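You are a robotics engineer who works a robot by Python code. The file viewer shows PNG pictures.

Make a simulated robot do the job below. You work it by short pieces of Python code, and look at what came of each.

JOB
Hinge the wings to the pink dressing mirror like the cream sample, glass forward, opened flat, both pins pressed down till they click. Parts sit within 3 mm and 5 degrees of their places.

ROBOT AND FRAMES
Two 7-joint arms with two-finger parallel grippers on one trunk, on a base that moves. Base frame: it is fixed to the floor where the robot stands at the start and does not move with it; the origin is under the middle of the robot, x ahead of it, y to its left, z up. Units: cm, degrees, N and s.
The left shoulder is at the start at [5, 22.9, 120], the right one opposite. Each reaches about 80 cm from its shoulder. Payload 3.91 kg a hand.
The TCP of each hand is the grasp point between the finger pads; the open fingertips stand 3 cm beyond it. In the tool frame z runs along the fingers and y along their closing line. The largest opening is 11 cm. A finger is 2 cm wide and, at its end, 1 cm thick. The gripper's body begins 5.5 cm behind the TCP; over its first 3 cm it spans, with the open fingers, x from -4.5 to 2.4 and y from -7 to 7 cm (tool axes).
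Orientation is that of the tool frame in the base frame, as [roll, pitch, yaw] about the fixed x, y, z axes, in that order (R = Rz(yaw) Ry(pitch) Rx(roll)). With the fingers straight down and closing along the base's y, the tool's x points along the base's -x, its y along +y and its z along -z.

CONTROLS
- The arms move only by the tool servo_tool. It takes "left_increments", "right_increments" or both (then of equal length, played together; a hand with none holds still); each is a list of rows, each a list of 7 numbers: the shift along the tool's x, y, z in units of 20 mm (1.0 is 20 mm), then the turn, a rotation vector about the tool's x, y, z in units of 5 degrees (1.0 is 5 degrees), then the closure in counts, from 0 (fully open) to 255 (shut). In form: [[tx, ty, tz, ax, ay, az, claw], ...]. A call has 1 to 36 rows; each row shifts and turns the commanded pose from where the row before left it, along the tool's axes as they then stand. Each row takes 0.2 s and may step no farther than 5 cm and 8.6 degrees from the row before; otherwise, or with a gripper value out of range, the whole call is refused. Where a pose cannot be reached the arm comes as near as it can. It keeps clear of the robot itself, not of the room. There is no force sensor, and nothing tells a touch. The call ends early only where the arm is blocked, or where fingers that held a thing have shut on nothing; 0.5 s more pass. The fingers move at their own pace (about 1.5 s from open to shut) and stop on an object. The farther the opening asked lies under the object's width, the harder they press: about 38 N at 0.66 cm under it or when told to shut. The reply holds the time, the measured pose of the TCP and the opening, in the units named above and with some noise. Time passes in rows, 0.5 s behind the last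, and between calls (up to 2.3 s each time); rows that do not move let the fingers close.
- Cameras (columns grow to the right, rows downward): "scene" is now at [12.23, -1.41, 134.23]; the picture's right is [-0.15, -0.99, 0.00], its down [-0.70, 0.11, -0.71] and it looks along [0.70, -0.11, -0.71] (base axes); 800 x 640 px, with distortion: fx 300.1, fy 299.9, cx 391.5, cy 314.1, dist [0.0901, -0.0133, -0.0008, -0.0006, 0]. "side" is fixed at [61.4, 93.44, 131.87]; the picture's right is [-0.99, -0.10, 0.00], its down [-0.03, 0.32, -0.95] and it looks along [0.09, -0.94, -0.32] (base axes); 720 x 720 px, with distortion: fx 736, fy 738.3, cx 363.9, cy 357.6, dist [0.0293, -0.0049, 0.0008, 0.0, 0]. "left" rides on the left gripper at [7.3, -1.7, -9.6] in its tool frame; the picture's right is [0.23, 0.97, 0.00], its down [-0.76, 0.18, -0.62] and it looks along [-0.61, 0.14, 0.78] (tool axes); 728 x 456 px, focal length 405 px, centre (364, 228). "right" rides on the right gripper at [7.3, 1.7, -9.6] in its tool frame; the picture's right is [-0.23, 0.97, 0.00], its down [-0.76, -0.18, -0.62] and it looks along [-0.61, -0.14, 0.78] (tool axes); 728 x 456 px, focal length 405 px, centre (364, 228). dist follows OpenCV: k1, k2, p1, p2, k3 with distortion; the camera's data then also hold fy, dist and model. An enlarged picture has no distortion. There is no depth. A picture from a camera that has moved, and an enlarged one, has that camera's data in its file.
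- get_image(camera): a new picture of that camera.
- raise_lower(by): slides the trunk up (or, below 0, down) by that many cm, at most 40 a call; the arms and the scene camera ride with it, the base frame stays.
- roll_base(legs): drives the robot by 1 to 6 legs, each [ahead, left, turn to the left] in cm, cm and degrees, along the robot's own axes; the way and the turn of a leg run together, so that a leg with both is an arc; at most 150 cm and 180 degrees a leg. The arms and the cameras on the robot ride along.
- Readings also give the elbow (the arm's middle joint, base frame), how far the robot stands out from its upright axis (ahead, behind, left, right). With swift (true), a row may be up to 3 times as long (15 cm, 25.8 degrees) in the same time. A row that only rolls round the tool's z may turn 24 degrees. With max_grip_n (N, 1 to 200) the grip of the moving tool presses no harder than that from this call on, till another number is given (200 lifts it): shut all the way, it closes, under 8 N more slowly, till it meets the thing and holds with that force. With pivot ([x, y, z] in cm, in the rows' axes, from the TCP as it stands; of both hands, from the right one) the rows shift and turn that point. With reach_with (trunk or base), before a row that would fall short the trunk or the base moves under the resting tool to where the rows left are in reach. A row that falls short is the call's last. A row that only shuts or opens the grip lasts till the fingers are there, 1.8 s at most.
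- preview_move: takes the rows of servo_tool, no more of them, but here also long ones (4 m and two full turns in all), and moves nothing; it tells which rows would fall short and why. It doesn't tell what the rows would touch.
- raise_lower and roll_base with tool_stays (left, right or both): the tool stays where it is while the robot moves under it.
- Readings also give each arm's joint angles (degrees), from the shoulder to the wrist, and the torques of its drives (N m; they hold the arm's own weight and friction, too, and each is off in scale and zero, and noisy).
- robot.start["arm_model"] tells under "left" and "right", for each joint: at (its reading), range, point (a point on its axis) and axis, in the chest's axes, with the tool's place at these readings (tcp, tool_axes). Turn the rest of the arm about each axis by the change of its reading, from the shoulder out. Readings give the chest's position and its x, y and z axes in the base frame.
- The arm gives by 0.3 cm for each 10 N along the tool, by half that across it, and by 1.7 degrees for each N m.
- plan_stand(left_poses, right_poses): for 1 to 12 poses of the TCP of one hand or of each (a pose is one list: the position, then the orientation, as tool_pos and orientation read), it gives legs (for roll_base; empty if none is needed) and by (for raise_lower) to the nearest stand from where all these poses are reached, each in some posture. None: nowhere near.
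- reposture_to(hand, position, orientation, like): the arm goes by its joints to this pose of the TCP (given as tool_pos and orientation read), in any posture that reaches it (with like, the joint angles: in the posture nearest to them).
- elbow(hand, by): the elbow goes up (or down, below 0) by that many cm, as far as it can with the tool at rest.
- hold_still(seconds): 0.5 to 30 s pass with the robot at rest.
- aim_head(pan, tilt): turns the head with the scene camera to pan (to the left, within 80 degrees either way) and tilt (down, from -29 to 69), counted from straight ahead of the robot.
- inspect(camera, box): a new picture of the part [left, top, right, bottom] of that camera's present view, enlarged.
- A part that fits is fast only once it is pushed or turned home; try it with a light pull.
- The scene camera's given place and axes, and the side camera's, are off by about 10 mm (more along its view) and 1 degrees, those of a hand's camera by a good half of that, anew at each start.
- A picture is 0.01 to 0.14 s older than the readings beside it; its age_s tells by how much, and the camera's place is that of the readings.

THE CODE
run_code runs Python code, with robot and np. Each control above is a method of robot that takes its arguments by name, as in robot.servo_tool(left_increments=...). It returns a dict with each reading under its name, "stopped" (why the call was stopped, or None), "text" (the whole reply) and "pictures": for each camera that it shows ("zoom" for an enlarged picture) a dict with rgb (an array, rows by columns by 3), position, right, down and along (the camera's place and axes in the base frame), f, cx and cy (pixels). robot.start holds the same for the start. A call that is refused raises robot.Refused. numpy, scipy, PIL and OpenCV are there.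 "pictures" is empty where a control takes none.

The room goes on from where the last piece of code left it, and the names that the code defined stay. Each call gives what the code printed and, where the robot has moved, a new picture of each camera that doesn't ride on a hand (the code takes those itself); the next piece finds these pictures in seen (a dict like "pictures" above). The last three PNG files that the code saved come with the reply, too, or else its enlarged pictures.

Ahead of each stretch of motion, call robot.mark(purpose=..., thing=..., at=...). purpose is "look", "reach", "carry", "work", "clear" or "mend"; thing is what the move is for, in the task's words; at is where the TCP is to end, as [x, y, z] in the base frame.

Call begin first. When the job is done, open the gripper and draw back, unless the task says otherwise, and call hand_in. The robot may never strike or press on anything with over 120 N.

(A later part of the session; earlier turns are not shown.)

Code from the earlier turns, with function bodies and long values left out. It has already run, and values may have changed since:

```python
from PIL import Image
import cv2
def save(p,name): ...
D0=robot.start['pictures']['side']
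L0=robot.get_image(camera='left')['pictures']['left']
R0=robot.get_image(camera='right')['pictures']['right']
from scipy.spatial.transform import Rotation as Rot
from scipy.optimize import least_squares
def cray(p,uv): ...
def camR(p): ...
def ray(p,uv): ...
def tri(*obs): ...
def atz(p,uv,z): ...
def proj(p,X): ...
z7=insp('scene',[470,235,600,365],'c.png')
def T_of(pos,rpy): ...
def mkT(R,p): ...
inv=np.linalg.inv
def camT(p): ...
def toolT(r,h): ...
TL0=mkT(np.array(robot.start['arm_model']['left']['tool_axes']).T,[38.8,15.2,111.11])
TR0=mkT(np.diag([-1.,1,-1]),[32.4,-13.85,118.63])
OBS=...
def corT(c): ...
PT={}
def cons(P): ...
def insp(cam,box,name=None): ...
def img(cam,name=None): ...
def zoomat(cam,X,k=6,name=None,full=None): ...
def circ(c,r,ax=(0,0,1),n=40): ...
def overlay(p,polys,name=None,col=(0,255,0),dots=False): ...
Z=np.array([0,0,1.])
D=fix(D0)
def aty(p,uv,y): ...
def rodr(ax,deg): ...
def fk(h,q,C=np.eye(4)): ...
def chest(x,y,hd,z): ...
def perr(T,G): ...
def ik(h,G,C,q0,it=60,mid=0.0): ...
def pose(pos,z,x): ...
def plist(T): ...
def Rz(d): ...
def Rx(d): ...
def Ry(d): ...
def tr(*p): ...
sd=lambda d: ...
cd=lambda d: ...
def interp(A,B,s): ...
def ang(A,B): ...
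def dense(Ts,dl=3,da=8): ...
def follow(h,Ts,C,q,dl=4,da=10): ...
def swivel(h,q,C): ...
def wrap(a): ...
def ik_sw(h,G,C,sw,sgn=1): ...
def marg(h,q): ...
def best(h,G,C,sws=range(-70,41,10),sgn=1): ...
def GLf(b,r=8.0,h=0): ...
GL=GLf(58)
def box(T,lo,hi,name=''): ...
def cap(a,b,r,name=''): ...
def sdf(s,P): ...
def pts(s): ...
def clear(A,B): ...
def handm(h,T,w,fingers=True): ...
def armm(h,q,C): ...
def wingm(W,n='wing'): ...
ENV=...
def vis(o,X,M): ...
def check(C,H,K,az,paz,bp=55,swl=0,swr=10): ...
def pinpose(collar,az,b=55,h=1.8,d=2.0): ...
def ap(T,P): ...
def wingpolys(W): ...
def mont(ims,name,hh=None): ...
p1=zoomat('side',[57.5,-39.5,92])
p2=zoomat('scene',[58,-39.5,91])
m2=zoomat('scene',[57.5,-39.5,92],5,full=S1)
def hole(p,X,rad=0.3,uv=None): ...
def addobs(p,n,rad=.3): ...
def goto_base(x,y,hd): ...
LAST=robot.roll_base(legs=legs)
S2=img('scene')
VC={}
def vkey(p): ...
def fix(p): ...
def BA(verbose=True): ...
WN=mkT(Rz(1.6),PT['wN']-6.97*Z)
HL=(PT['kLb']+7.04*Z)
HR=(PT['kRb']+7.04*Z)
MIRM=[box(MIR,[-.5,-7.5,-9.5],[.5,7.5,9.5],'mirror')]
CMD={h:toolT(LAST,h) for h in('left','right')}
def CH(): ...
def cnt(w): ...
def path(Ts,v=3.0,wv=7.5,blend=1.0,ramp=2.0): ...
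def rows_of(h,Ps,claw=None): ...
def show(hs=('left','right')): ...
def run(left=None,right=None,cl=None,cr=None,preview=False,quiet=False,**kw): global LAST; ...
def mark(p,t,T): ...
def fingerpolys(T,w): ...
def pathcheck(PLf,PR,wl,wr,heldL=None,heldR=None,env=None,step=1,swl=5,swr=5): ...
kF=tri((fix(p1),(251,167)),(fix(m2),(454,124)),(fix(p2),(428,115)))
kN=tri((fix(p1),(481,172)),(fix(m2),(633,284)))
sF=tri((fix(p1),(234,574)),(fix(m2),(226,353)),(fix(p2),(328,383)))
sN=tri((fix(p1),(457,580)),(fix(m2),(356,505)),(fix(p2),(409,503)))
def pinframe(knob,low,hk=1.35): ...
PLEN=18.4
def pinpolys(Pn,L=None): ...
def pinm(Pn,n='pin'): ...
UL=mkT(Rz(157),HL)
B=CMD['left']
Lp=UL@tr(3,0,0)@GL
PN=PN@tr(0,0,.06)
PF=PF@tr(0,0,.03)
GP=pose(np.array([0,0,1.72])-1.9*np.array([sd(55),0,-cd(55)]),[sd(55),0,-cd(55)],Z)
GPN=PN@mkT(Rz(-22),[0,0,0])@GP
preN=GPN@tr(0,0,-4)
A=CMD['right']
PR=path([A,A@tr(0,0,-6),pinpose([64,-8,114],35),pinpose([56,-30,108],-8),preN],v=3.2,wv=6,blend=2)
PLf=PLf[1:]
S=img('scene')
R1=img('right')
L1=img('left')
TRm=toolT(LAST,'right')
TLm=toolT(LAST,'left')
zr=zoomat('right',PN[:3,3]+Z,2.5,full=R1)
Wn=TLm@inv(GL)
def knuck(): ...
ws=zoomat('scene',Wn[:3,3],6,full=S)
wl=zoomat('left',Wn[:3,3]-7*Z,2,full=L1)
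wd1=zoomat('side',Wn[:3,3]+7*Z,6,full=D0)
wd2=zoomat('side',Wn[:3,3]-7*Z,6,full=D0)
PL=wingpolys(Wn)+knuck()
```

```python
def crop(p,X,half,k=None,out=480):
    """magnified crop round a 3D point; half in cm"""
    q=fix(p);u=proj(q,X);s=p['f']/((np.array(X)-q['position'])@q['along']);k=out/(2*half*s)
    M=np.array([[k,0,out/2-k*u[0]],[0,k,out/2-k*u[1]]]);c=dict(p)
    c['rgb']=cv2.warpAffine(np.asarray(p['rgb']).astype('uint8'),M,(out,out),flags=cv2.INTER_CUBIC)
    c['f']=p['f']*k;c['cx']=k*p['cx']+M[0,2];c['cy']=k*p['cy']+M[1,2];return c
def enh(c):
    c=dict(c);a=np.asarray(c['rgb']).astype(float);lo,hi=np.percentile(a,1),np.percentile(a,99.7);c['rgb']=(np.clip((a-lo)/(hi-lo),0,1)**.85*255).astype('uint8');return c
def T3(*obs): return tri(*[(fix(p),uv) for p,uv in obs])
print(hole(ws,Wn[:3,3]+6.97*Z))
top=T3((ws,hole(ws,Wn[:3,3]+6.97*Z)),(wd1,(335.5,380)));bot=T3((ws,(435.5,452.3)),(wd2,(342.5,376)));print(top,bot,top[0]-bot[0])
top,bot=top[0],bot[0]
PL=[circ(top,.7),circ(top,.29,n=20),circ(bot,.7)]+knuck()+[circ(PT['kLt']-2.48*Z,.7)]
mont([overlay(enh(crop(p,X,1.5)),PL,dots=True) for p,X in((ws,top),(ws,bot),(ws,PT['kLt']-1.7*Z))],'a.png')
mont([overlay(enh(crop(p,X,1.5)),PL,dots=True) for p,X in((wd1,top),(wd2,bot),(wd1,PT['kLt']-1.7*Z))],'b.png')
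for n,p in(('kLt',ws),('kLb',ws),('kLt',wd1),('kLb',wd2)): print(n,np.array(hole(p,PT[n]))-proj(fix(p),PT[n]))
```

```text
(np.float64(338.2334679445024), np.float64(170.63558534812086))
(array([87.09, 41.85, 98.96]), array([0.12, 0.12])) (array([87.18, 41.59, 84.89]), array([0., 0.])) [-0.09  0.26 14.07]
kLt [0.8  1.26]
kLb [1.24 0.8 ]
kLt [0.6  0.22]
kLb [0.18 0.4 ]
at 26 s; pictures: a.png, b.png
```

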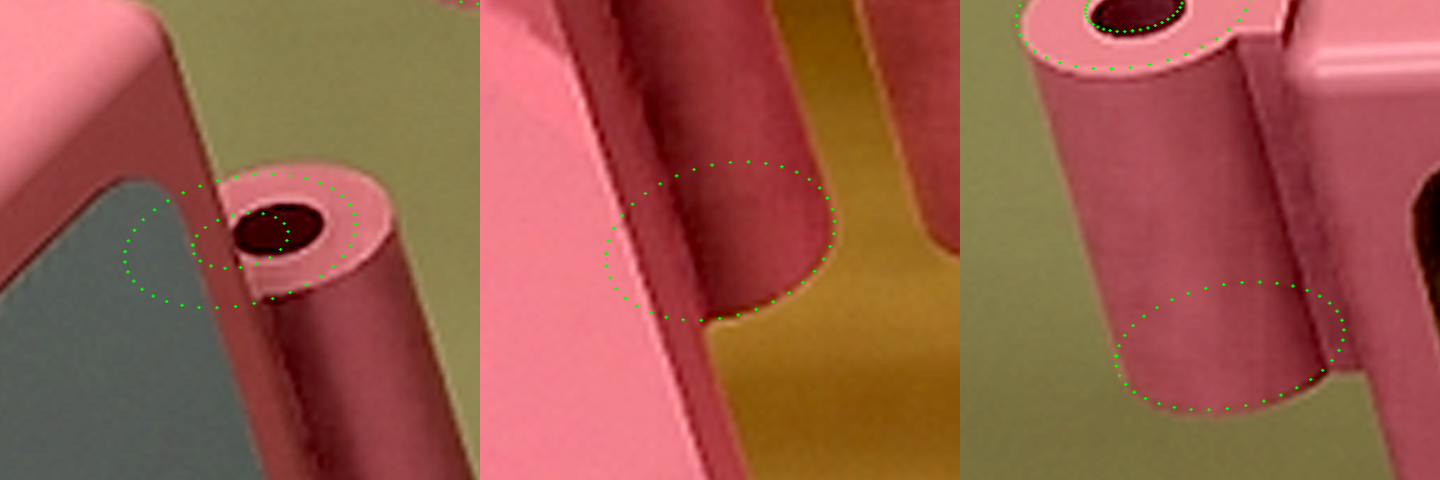

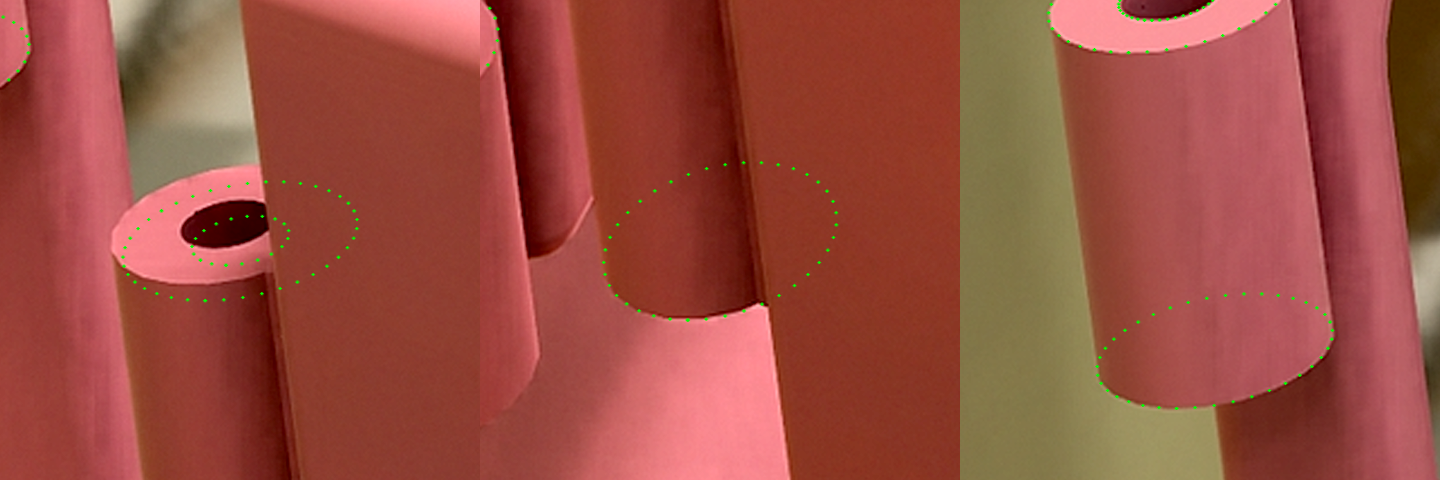

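```python
def reg(p,ns=('kLt','kLb','kRt','kRb'),verbose=True):
    """register this view (all pictures of this rest) on the knuckle holes"""
    H,W=p['rgb'].shape[:2];ob=[]
    for n in ns:
        u=proj(fix(p),PT[n])
        if 20<u[0]<W-20 and 20<u[1]<H-20: ob.append((PT[n],np.array(hole(p,PT[n]))))
    k=vkey(p)
    def res(x):
        VC[k]=x;q=fix(p);return np.r_[np.concatenate([(proj(q,X)-u)/0.3 for X,u in ob]),x/np.array([.06,.06,.06,.05,.05,.05])]
    s=least_squares(res,np.zeros(6));VC[k]=s.x
    if verbose: print('reg',s.x,s.fun[:-6]*.3)
ca,cb,cc,cdd=crop(ws,top,1.5),crop(wd1,top,1.5),crop(ws,bot,1.5),crop(wd2,bot,1.5)
reg(zoomat('scene',(HL+HR)/2,6,full=S))
top=T3((ca,(277,229)),(cb,(229,223.5)));bot=T3((cc,(239,239)),(cdd,(239,239)));print(top,bot,top[0]-bot[0])
top,bot=top[0],bot[0]
PL=[circ(top,.7),circ(top,.29,n=20),circ(bot,.7)]+knuck()+[circ(PT['kLt']-2.48*Z,.7)]
mont([overlay(enh(crop(p,X,1.5)),PL,dots=True) for p,X in((ws,top),(ws,bot),(ws,PT['kLt']-1.7*Z))],'a.png')
mont([overlay(enh(crop(p,X,1.5)),PL,dots=True) for p,X in((wd1,top),(wd2,bot),(wl,bot))],'b.png')
print('gap',PT['kLt'][2]-2.48-PT['kLb'][2], 'nominal centre',Wn[:3,3],Wn[:3,2]*14)
```

```text
reg [-0.01 -0.02 -0.06 -0.01 -0.01  0.05] [ 0.12 -0.01 -0.31 -0.22 -0.14 -0.13  0.34  0.38]
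(array([87.24, 41.68, 98.97]), array([0., 0.])) (array([87.17, 41.63, 84.94]), array([0.01, 0.01])) [ 0.07  0.05 14.04]
gap 14.093948045126666 nominal centre [86.91 41.52 92.16] [ 0.09  0.03 14.  ]
at 26 s; pictures: a.png, b.png
```

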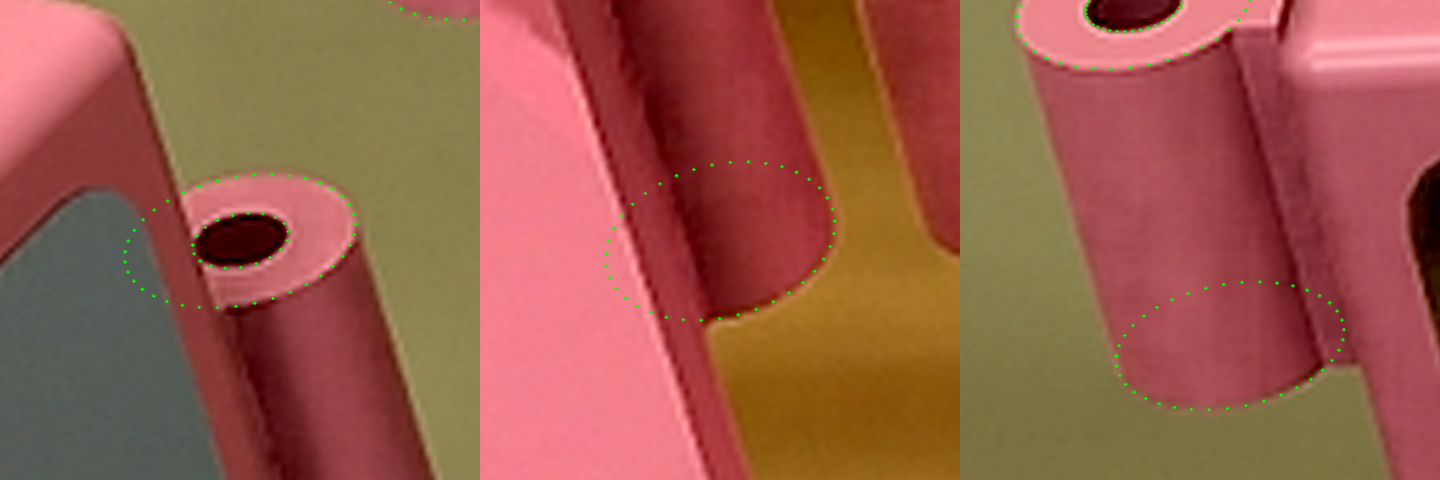

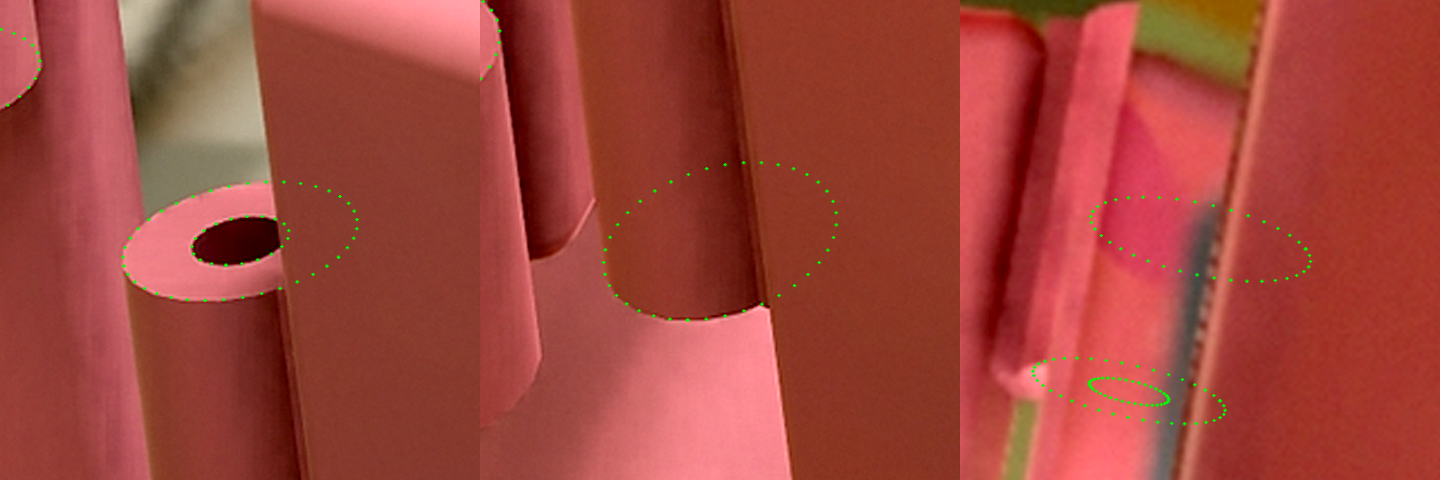

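```python
def align(top,bot,ctr,axis=Z):
    a=(top-bot)/np.linalg.norm(top-bot);R=Rot.from_rotvec(np.cross(a,axis)).as_matrix();c=(top+bot)/2
    return tr(ctr)@mkT(R,[0,0,0])@tr(-c)
HL=np.r_[(PT['kLt'][:2]+PT['kLb'][:2])/2,PT['kLb'][2]+7.047];eL=np.array([cd(157),sd(157),0])
Dl=align(top,bot,HL+1.65*eL)
CMD['left']=interp(CMD['left'],TLm,.8);CMD['right']=interp(CMD['right'],TRm,.8)
mark('reach','first pin (left hand lines the wing up)',GPN)
PR=path([CMD['right'],GPN],v=1.3);PLf=path([CMD['left'],Dl@CMD['left']],v=.5)
run(left=PLf,right=PR)
R1=img('right');TRm=toolT(LAST,'right');PL=pinpolys(PN)+fingerpolys(TRm,3.96)
mont([overlay(zoomat('right',PN[:3,3]+Z,2,full=R1),PL),overlay(zoomat('side',PN[:3,3],6,full=D0),PL)[132:588]],'a.png')
def tubepics(top,bot,name='b.png',half=1.5,ns=('kLt','kLb','kRt','kRb')):
    global S,ws,wd1,wd2,CR
    S=img('scene');ws=zoomat('scene',(HL+HR)/2,6,full=S);reg(ws,ns)
    wd1=zoomat('side',top,6,full=D0);wd2=zoomat('side',bot,6,full=D0)
    CR=[crop(p,X,half) for p,X in((ws,top),(wd1,top),(ws,bot),(wd2,bot))]
    PL=[circ(top,.7),circ(top,.29,n=20),circ(bot,.7)]
    ims=[overlay(enh(c),PL,dots=True) for c in CR]
    Image.fromarray(np.vstack([np.hstack(ims[:2]),np.hstack(ims[2:])])).save(name)
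top,bot=ap(Dl,top),ap(Dl,bot);tubepics(top,bot)
```

```text
left pos [80.44 44.23 92.35] meas-cmd [-0.19  0.06 -0.11] [-0.15 -0.01  0.09] w 1.18 
   q [66.1, 49.3, -90.6, 98.6, -158.4, 27.2, -120.2] sw 1 tau [13.23, 1.05, 7.16, 1.73, -0.63, -0.64, -0.02]
right pos [ 52.72 -38.91  99.44] meas-cmd [ 0.25 -0.09 -0.28] [-0.25  0.02 -0.01] w 3.96 
   q [93.5, 139.2, -109.8, 116.2, -115.5, 20.4, 17.0] sw 8 tau [-3.85, 0.68, 5.47, 0.19, 0.02, -0.76, 0.01]
t 28.0 stopped None chest [23.95, 23.05, 120.14]
reg [-0.01 -0.02 -0.06 -0.01 -0.01  0.05] [ 0.11 -0.01 -0.27 -0.25 -0.14 -0.16  0.3   0.43]
at 28 s; pictures: scene, side, a.png, b.png
```

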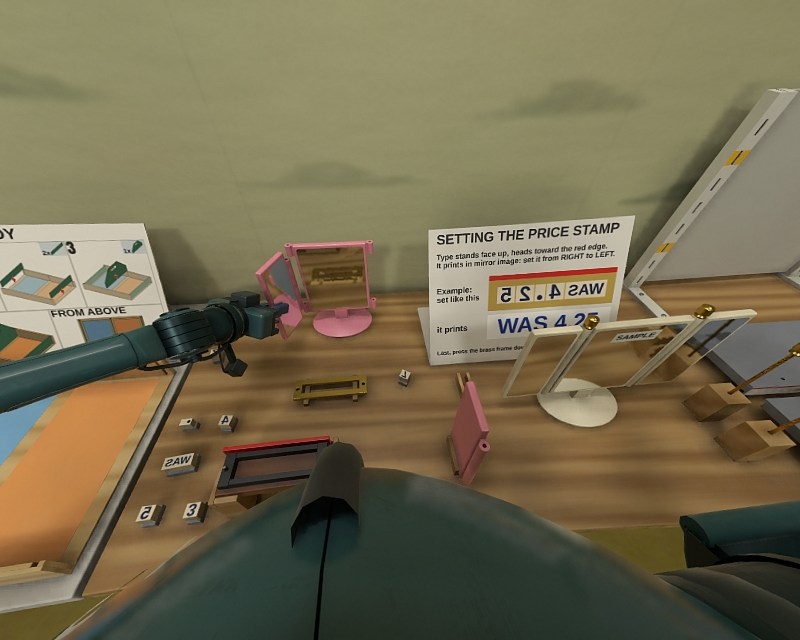

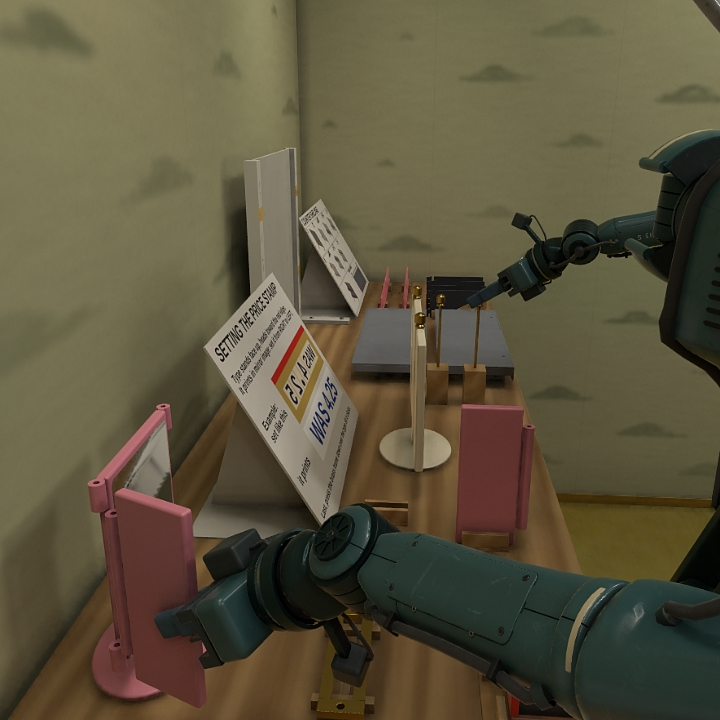

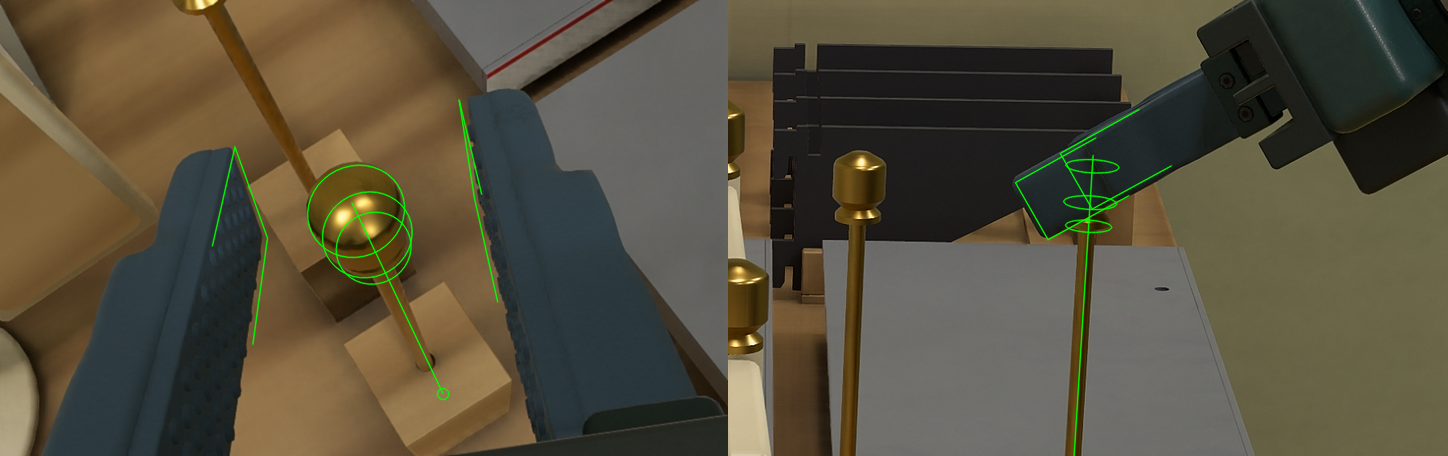

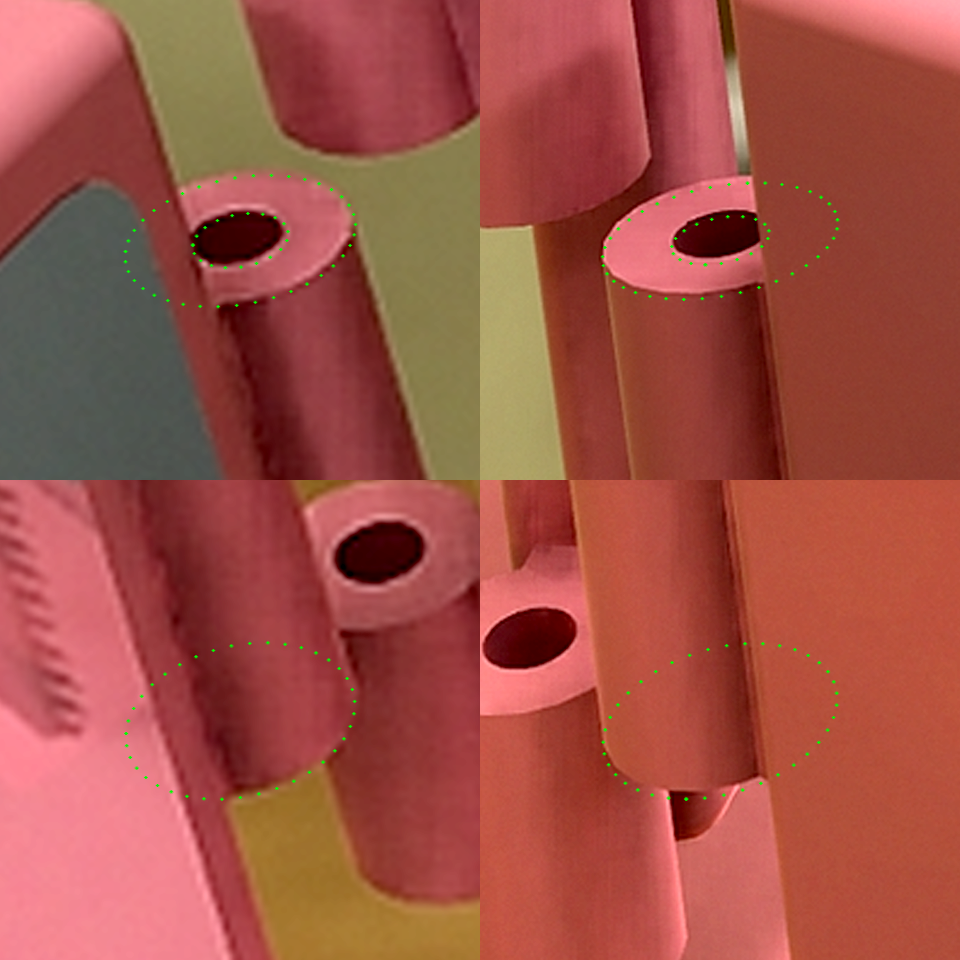

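```python
TC={'left':mkT((inv(TL0)@camT(L0))[:3,:3],[7.25,-1.69,-9.6]),'right':mkT((inv(TR0)@camT(R0))[:3,:3],[7.25,1.69,-9.6])}
def tool(h): return camT(img(h))@inv(TC[h])
Tl_prev=camT(L1)@inv(TC['left']);Tl=tool('left');Tr=tool('right')
top_prev,bot_prev=ap(inv(Dl),top),ap(inv(Dl),bot)
print('plan',top,bot);print('by hand cam pose',ap(Tl@inv(Tl_prev),top_prev),ap(Tl@inv(Tl_prev),bot_prev))
t2=T3((CR[0],(237.5,236.5)),(CR[1],(240,234)));b2=T3((CR[2],(241,234)),(CR[3],(238,231.5)));print(t2,b2,t2[0]-b2[0])
print('right',Tr[:3,3],GPN[:3,3],inv(Tr)@PN@[0,0,1.3,1],inv(GPN)@PN@[0,0,1.3,1])
print(S['position'],S2['position'],S['along']*100,S2['along']*100)
```

```text
plan [88.27 41.17 99.26] [88.27 41.17 85.22]
by hand cam pose [88.27 41.16 99.32] [88.31 41.14 85.29]
(array([88.26, 41.17, 99.3 ]), array([0.01, 0.01])) (array([88.29, 41.15, 85.27]), array([0., 0.])) [-0.02  0.02 14.03]
right [ 52.64 -38.91  99.53] [ 52.47 -38.82  99.72] [-0.29 -0.03  1.88  1.  ] [-0.34 -0.    2.14  1.  ]
[ 36.23  22.7  134.34] [ 36.2   22.71 134.23] [ 70.6   -4.37 -70.69] [ 70.59  -4.39 -70.69]
at 28 s; pictures: none, as the robot has not moved
```

```python
CMD['right']=Tr;CMD['left']=Tl
run(right=[Tr],cr=255,max_grip_n=40)
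Tr=tool('right');GPr=inv(PN)@Tr;print(Tr[:3,3])
if 1.2<LAST['right_gripper_width']<1.8:
    mark('carry','first pin',pinpose(PT['kLt']+20*Z,45))
    run(right=path([CMD['right'],tr(9*(PN[:3,2]+Z)/2)@CMD['right']],v=1.6))
    Tr=tool('right');Pn=Tr@inv(GPr)
    pa=zoomat('side',ap(Pn,[0,0,-8]),5,full=D0);pb=zoomat('scene',ap(Pn,[0,0,-17]),6)
    mont([overlay(pa,pinpolys(Pn),dots=True),np.asarray(pb['rgb'])],'a.png')
```

```text
right pos [ 52.72 -38.9   99.44] meas-cmd [ 0.08  0.01 -0.09] [ 0.18 -0.03  0.16] w 1.43 
   q [93.5, 139.2, -109.8, 116.2, -115.5, 20.4, 17.0] sw 8 tau [-4.07, -0.47, 5.38, -0.17, 0.11, -0.92, -0.04]
t 28.8 stopped None chest [23.94, 23.05, 120.14]
[ 52.64 -38.89  99.53]
time: 30.1
left_tool_pos: [80.44, 44.23, 92.33]
left_orientation: [-179.9, 58.0, 157.4]
left_gripper_width: 1.18
left_joint angles: [66.1, 49.3, -90.6, 98.6, -158.4, 27.2, -120.2]
left_joint torques: [13.94, 1.97, 6.67, 1.94, -0.51, -0.6, -0.04]
left_elbow: [44.67, 70.01, 111.14]
right_tool_pos: [52.55, -38.91, 104.75]
right_orientation: [178.8, -55.9, -21.1]
right_gripper_width: 0.0
right_joint angles: [86.6, 140.3, -98.6, 118.7, -105.3, 24.0, 14.0]
right_joint torques: [-4.12, 1.24, 5.25, -0.48, 0.11, -0.89, 0.0]
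right_elbow: [10.18, -22.36, 121.11]
right joints allow a turn about the tool's z of: [170.0, -250.0]
trunk travel left (down, up): [-42.1, 8.2]
robot x, y, heading: [23.98, 22.94, 4.7]
stands out: [61.7, 29.5, 51.3, 67.6]
chest position: [23.94, 23.06, 120.14]
chest axes: [[0.9961, 0.0879, -0.0001], [-0.0879, 0.9961, -0.0002], [0.0001, 0.0002, 1.0]]
head pan, tilt: [-8.6, 45.0]
stopped in row 5 (right hand): the held thing left the tool; the commanded pose is now the measured one
right pos [ 52.55 -38.91 104.75] meas-cmd [-0.03 -0.05 -3.78] [ 0.11  0.1  -0.  ] w 0.0 
   q [86.6, 140.3, -98.6, 118.7, -105.3, 24.0, 14.0] sw 8 tau [-4.12, 1.24, 5.25, -0.48, 0.11, -0.89, 0.0]
t 30.1 stopped stopped in row 5 (right hand): the held thing left the tool; the commanded pose is now the measured one chest [23.94, 23.06, 120.14]
at 30 s; pictures: scene, side, a.png
```

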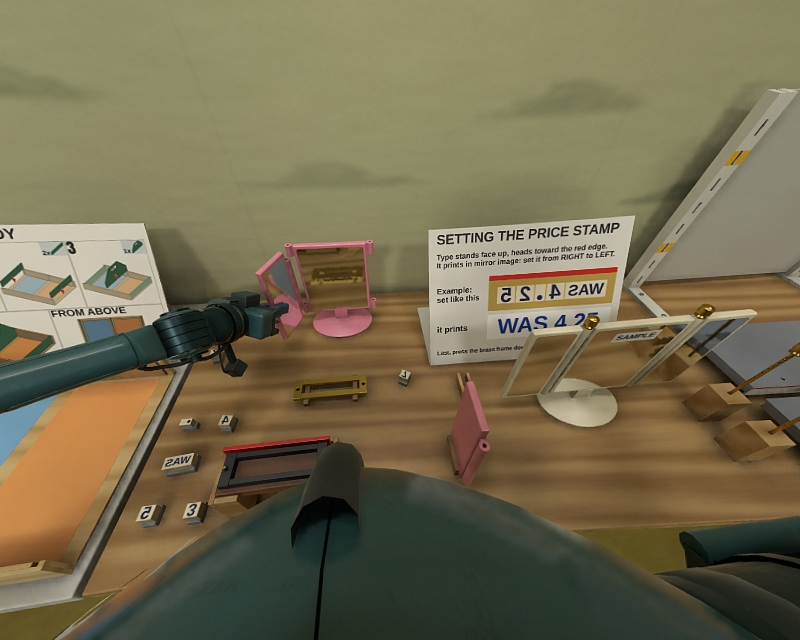

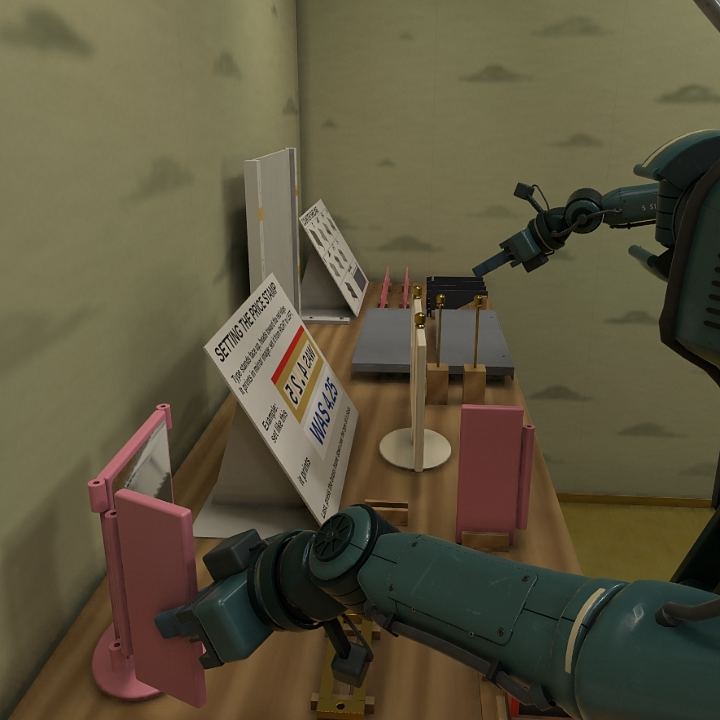

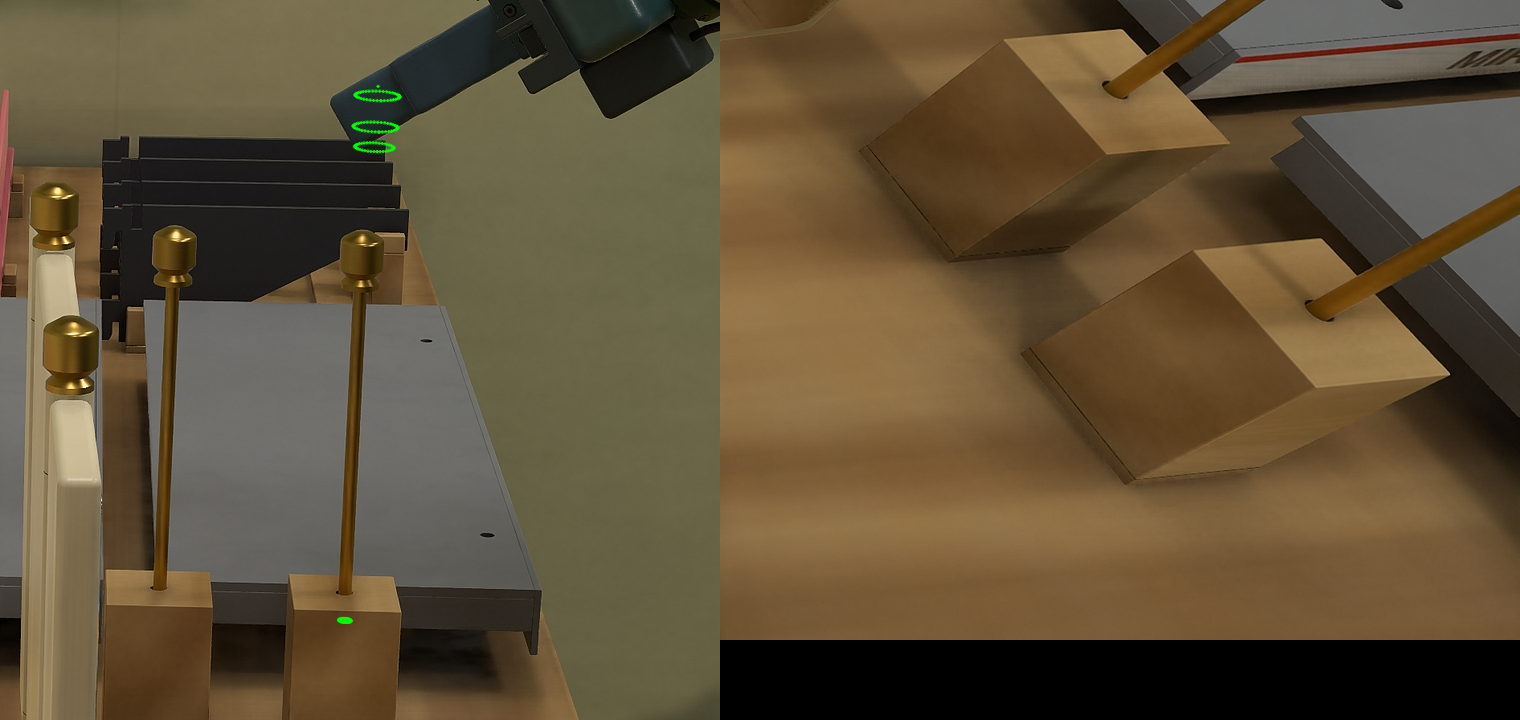

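```python
Tr=tool('right');CMD['right']=Tr;R1=img('right')
pa=insp('side',[int(round(x)) for x in (proj(D,[57.5,-39.5,92])[[0,1,0,1]]+[-60,-60,60,60])])
d=np.abs(np.asarray(pa['rgb']).astype(int)-np.asarray(p1['rgb']).astype(int)).clip(0,85).astype('uint8')*3
mont([overlay(pa,pinpolys(PN),dots=True),d],'a.png')
mont([overlay(R1,pinpolys(PN),dots=True),overlay(zoomat('right',PN[:3,3],3,full=R1),pinpolys(PN),dots=True)],'b.png')
print(Tr[:3,3])
```

```text
[ 52.57 -38.84 104.86]
at 30 s; pictures: a.png, b.png
```

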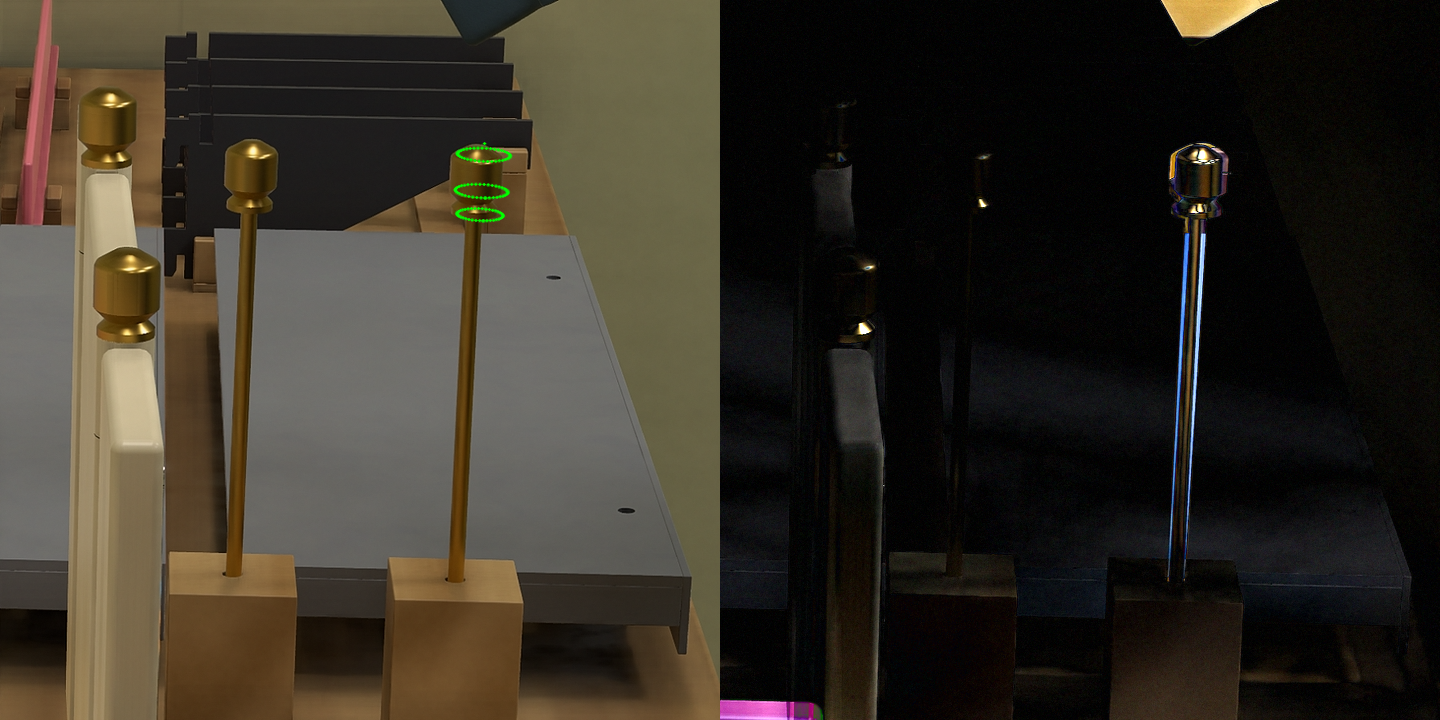

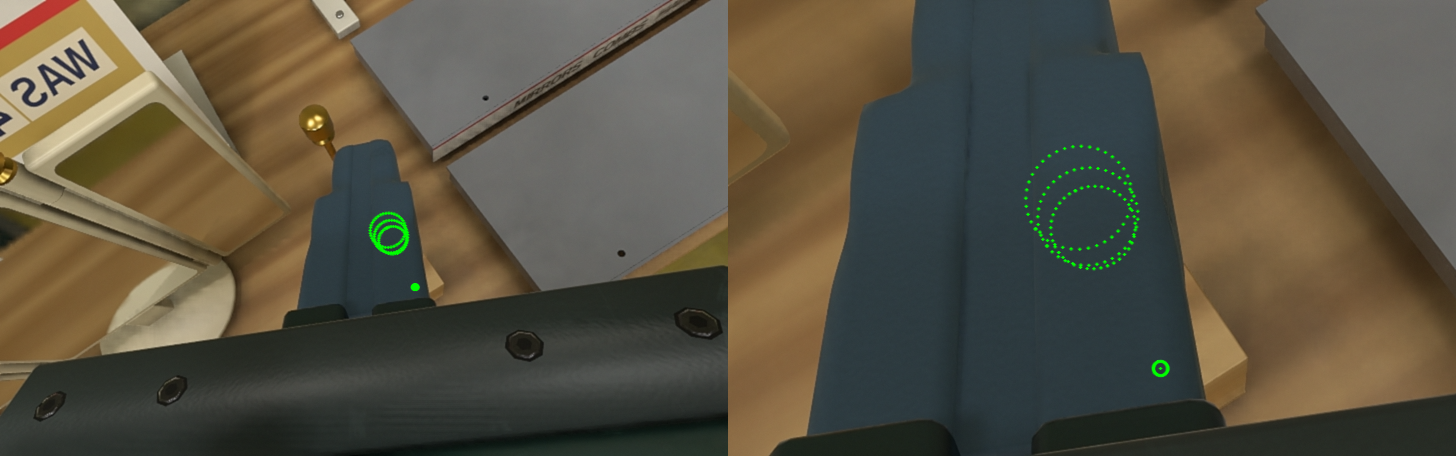

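```python
print('sh',proj(fix(R1),PT['sh']))
zs=zoomat('right',PT['sh'],4,full=R1);print(hole(zs,PT['sh'],.25),proj(fix(zs),PT['sh']),zs['f']/np.linalg.norm(PT['sh']-zs['position']))
cs=[crop(zr,PT['pN'],1.5),crop(zr,PT['pF'],1.5),crop(pb,PT['pN'],1.5),crop(pa,PT['pN'],1.5)]
mont([overlay(enh(c),[circ(PT['pN'],.3,n=20),circ(PT['pF'],.3,n=20)],dots=True) for c in cs],'a.png')
zf=zoomat('right',PF[:3,3],4,full=R1)
mont([overlay(zf,pinpolys(PF)),overlay(zoomat('scene',PN[:3,3]-6*Z,5),pinpolys(PN)+pinpolys(PF))],'b.png')
```

```text
sh [623.5  253.76]
(np.float64(357.58139145557175), np.float64(225.65816159977965)) [365.92 227.04] 43.26672112531854
at 30 s; pictures: a.png, b.png
```

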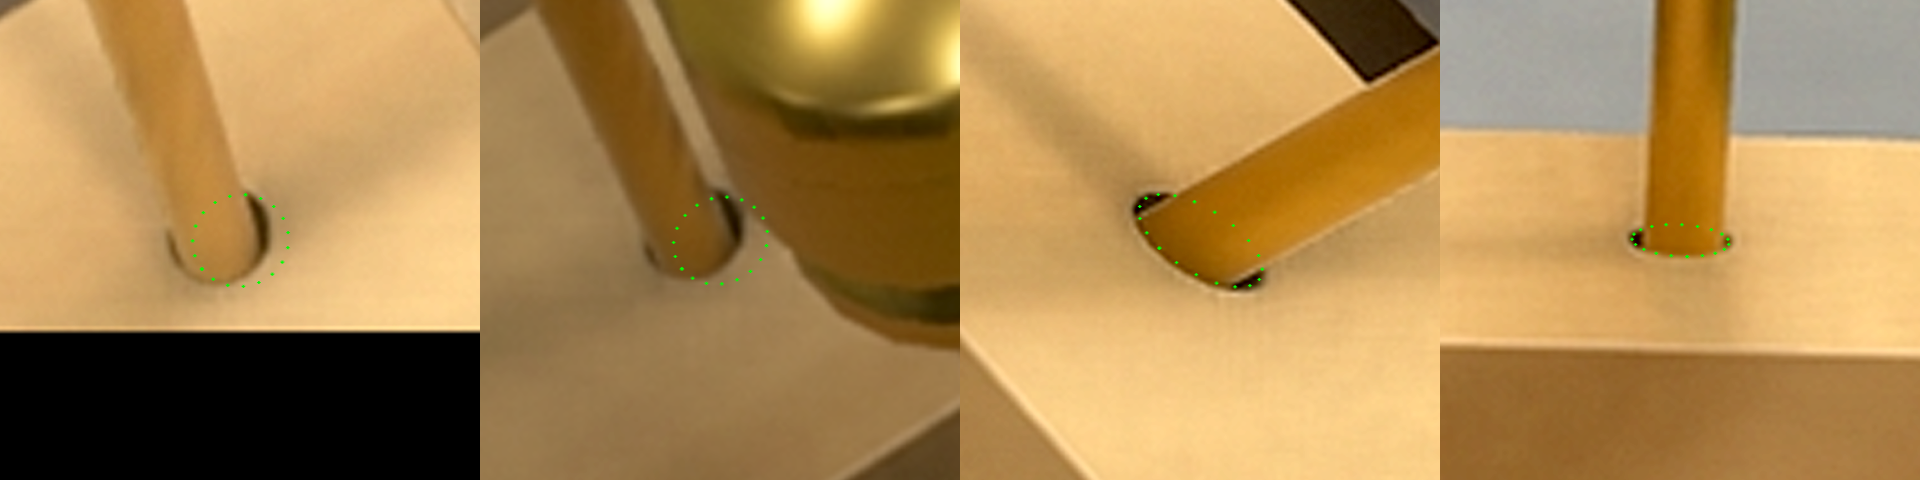

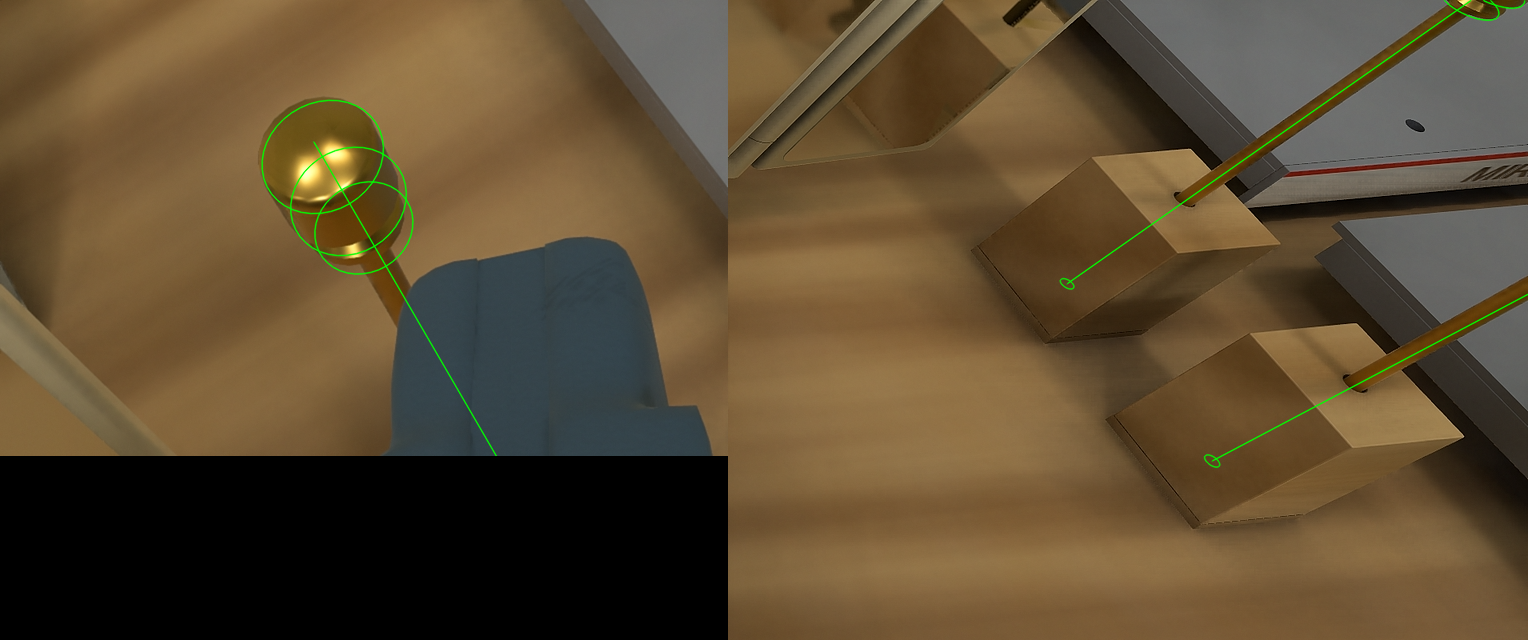

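```python
OBS['pN']=[(cs[0],(218.1,238)),(cs[2],(238.1,243)),(cs[3],(240.1,240)),(z7,(367,410)),(m2,(355,504))]
OBS['pF'].append((cs[1],(213.1,233)));OBS['sh'].append((zs,hole(zs,PT['sh'],.25)))
zz=zoomat('scene',PT['sh'],6)
OBS['knF']=[(p1,(251,167)),(m2,(454,124)),(p2,(428,115)),(zf,(333,175))]
old={k:v.copy() for k,v in PT.items()}
BA()
```

```text
kRb right [-0.15  0.06]
kRb left [0.06 0.06]
cost 52.86772141183438 148 finger [0.96 0.07 2.99]
side [ 0.07  0.07 -0.39  0.08 -0.26  0.07]
scene [ 0.14 -0.19 -2.59 -0.46  0.02  0.15]
left [-0.24 -0.04 -0.22 -0.34  0.06  0.05]
right [-0.16  0.    0.05 -0.25  0.11 -0.19]
wN [49.89  9.39 94.88]
wF [63.07  4.7  94.87]
bA [69.66 26.66 79.8 ]
bB [69.27 40.28 79.8 ]
sA [52.3  32.02 88.62]
sB [51.9  45.76 88.64]
kRt [ 90.17  23.81 101.82]
kRb [90.16 23.81 85.25]
kLt [ 89.76  40.56 101.81]
kLb [89.77 40.58 85.24]
pF [ 61.23 -39.38  85.  ]
pN [ 54.19 -39.55  84.99]
sh [ 47.58 -54.68  82.44]
sgb [74.26 11.3  78.42]
sgt [ 89.23  11.68 104.52]
knF [ 61.01 -39.22  98.27]
left [ 31.57  13.42 120.77] [-0.02  0.03  0.01 -0.03 -0.02  0.03]
left [ 47.75  32.62 120.83] [ 0.05 -0.01  0.01  0.01  0.03  0.01]
left [ 54.22  39.26 120.73] [-0.04 -0.02 -0.02  0.02 -0.01 -0.04]
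right [ 25.21 -12.18 128.24] [-0.   -0.01  0.06 -0.01  0.01 -0.01]
right [ 42.96   6.7  128.33] [ 0.04 -0.01 -0.05  0.02 -0.    0.01]
right [ 45.11 -37.44 113.43] [ 0.03 -0.    0.01 -0.    0.01  0.  ]
right [ 48.38 -38.82 116.26] [-0.01  0.01 -0.02 -0.    0.   -0.  ]
right [ 50.08  13.23 128.31] [-0.06  0.02 -0.   -0.01 -0.02 -0.01]
scene [ 12.23  -1.41 134.23] [-0.    0.01  0.03 -0.01  0.01 -0.01]
scene [ 29.3   16.54 134.23] [ 0.01  0.   -0.02 -0.   -0.    0.01]
scene [ 36.2   22.71 134.23] [-0.01 -0.01 -0.01  0.01 -0.02  0.01]
scene [ 36.22  22.71 134.34] [ 0.    0.   -0.01 -0.    0.01 -0.  ]
at 30 s; pictures: 156_zoom.png
```

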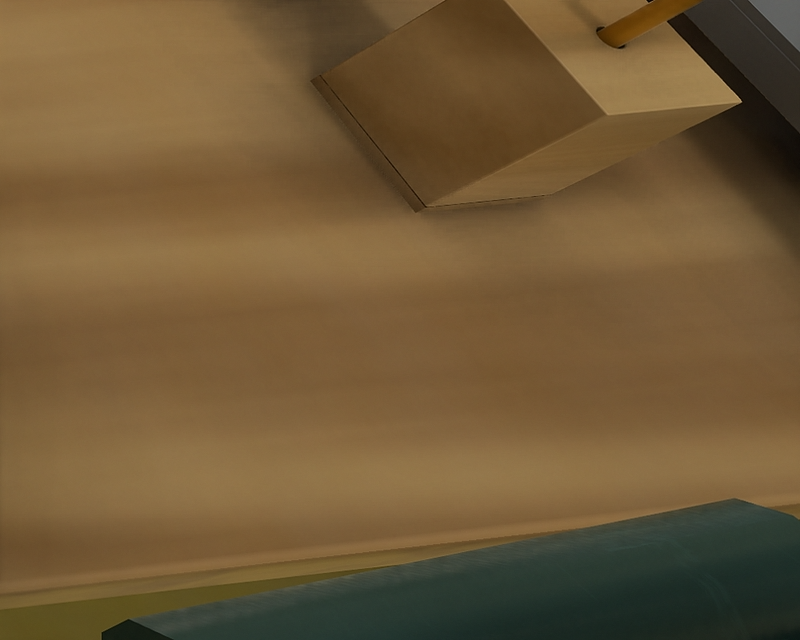

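```python
def gpin(x=-.15,z=1.4,b=55):
    T=pose([0,0,1.3],[sd(b),0,-cd(b)],Z);return T@tr(-x,0,-z)
GP=gpin()
PN=tr(54.17,-39.48,96.97);GPN=PN@mkT(Rz(-22),[0,0,0])@GP
mark('mend','first pin',GPN)
A=CMD['right'];run(right=[A]+path([A,GPN],v=1.3),cr=cnt(3.4),max_grip_n=30)
Tr=tool('right');print(Tr[:3,3]-GPN[:3,3]);BOX=[274,120,474,245]
g0=insp('right',BOX)
run(right=[GPN],cr=255);g1=insp('right',BOX);Tr1=tool('right');print(Tr1[:3,3]-Tr[:3,3]);s1=zoomat('side',PN[:3,3]-3*Z,6,full=D0)
run(right=path([GPN,tr(0,0,.4)@GPN],v=.15));g2=insp('right',BOX);Tr2=tool('right');print(Tr2[:3,3]-Tr1[:3,3]);s2=zoomat('side',PN[:3,3]-3*Z,6,full=D0)
mont([overlay(g0,pinpolys(PN)[:3],dots=True)[:,100:650],np.asarray(g1['rgb'])[:,100:650],np.asarray(g2['rgb'])[:,100:650]],'a.png')
mont([crop(s,PN[:3,3],3)['rgb'] for s in(s1,s2)],'b.png')
```

```text
right pos [ 53.2  -39.14  99.26] meas-cmd [ 0.01 -0.06  0.06] [-0.01 -0.32  0.06] w 3.39 
   q [92.3, 137.3, -110.0, 114.9, -114.6, 19.7, 17.9] sw 9 tau [-3.29, 0.63, 5.42, 0.1, -0.01, -0.84, 0.06]
t 32.4 stopped None chest [23.94, 23.04, 120.14]
[0.02 0.16 0.1 ]
right pos [ 53.19 -39.14  99.26] meas-cmd [ 0.   -0.06  0.06] [ 0.02  0.21 -0.18] w 1.46 
   q [92.1, 137.1, -109.7, 114.9, -114.6, 20.3, 18.0] sw 9 tau [-3.47, 0.31, 5.52, -0.17, 0.01, -0.72, 0.03]
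t 33.6 stopped None chest [23.94, 23.05, 120.14]
[ 0.04  0.01 -0.11]
right pos [ 53.16 -39.04  99.49] meas-cmd [-0.03  0.04 -0.11] [ 0.06  0.3  -0.18] w 1.46 
   q [91.5, 137.1, -108.9, 115.0, -113.7, 20.4, 17.7] sw 9 tau [-3.05, 1.01, 5.98, -0.03, -0.03, -0.91, 0.0]
t 34.8 stopped None chest [23.95, 23.04, 120.14]
[ 0.02 -0.06  0.33]
at 35 s; pictures: scene, side, a.png, b.png
```

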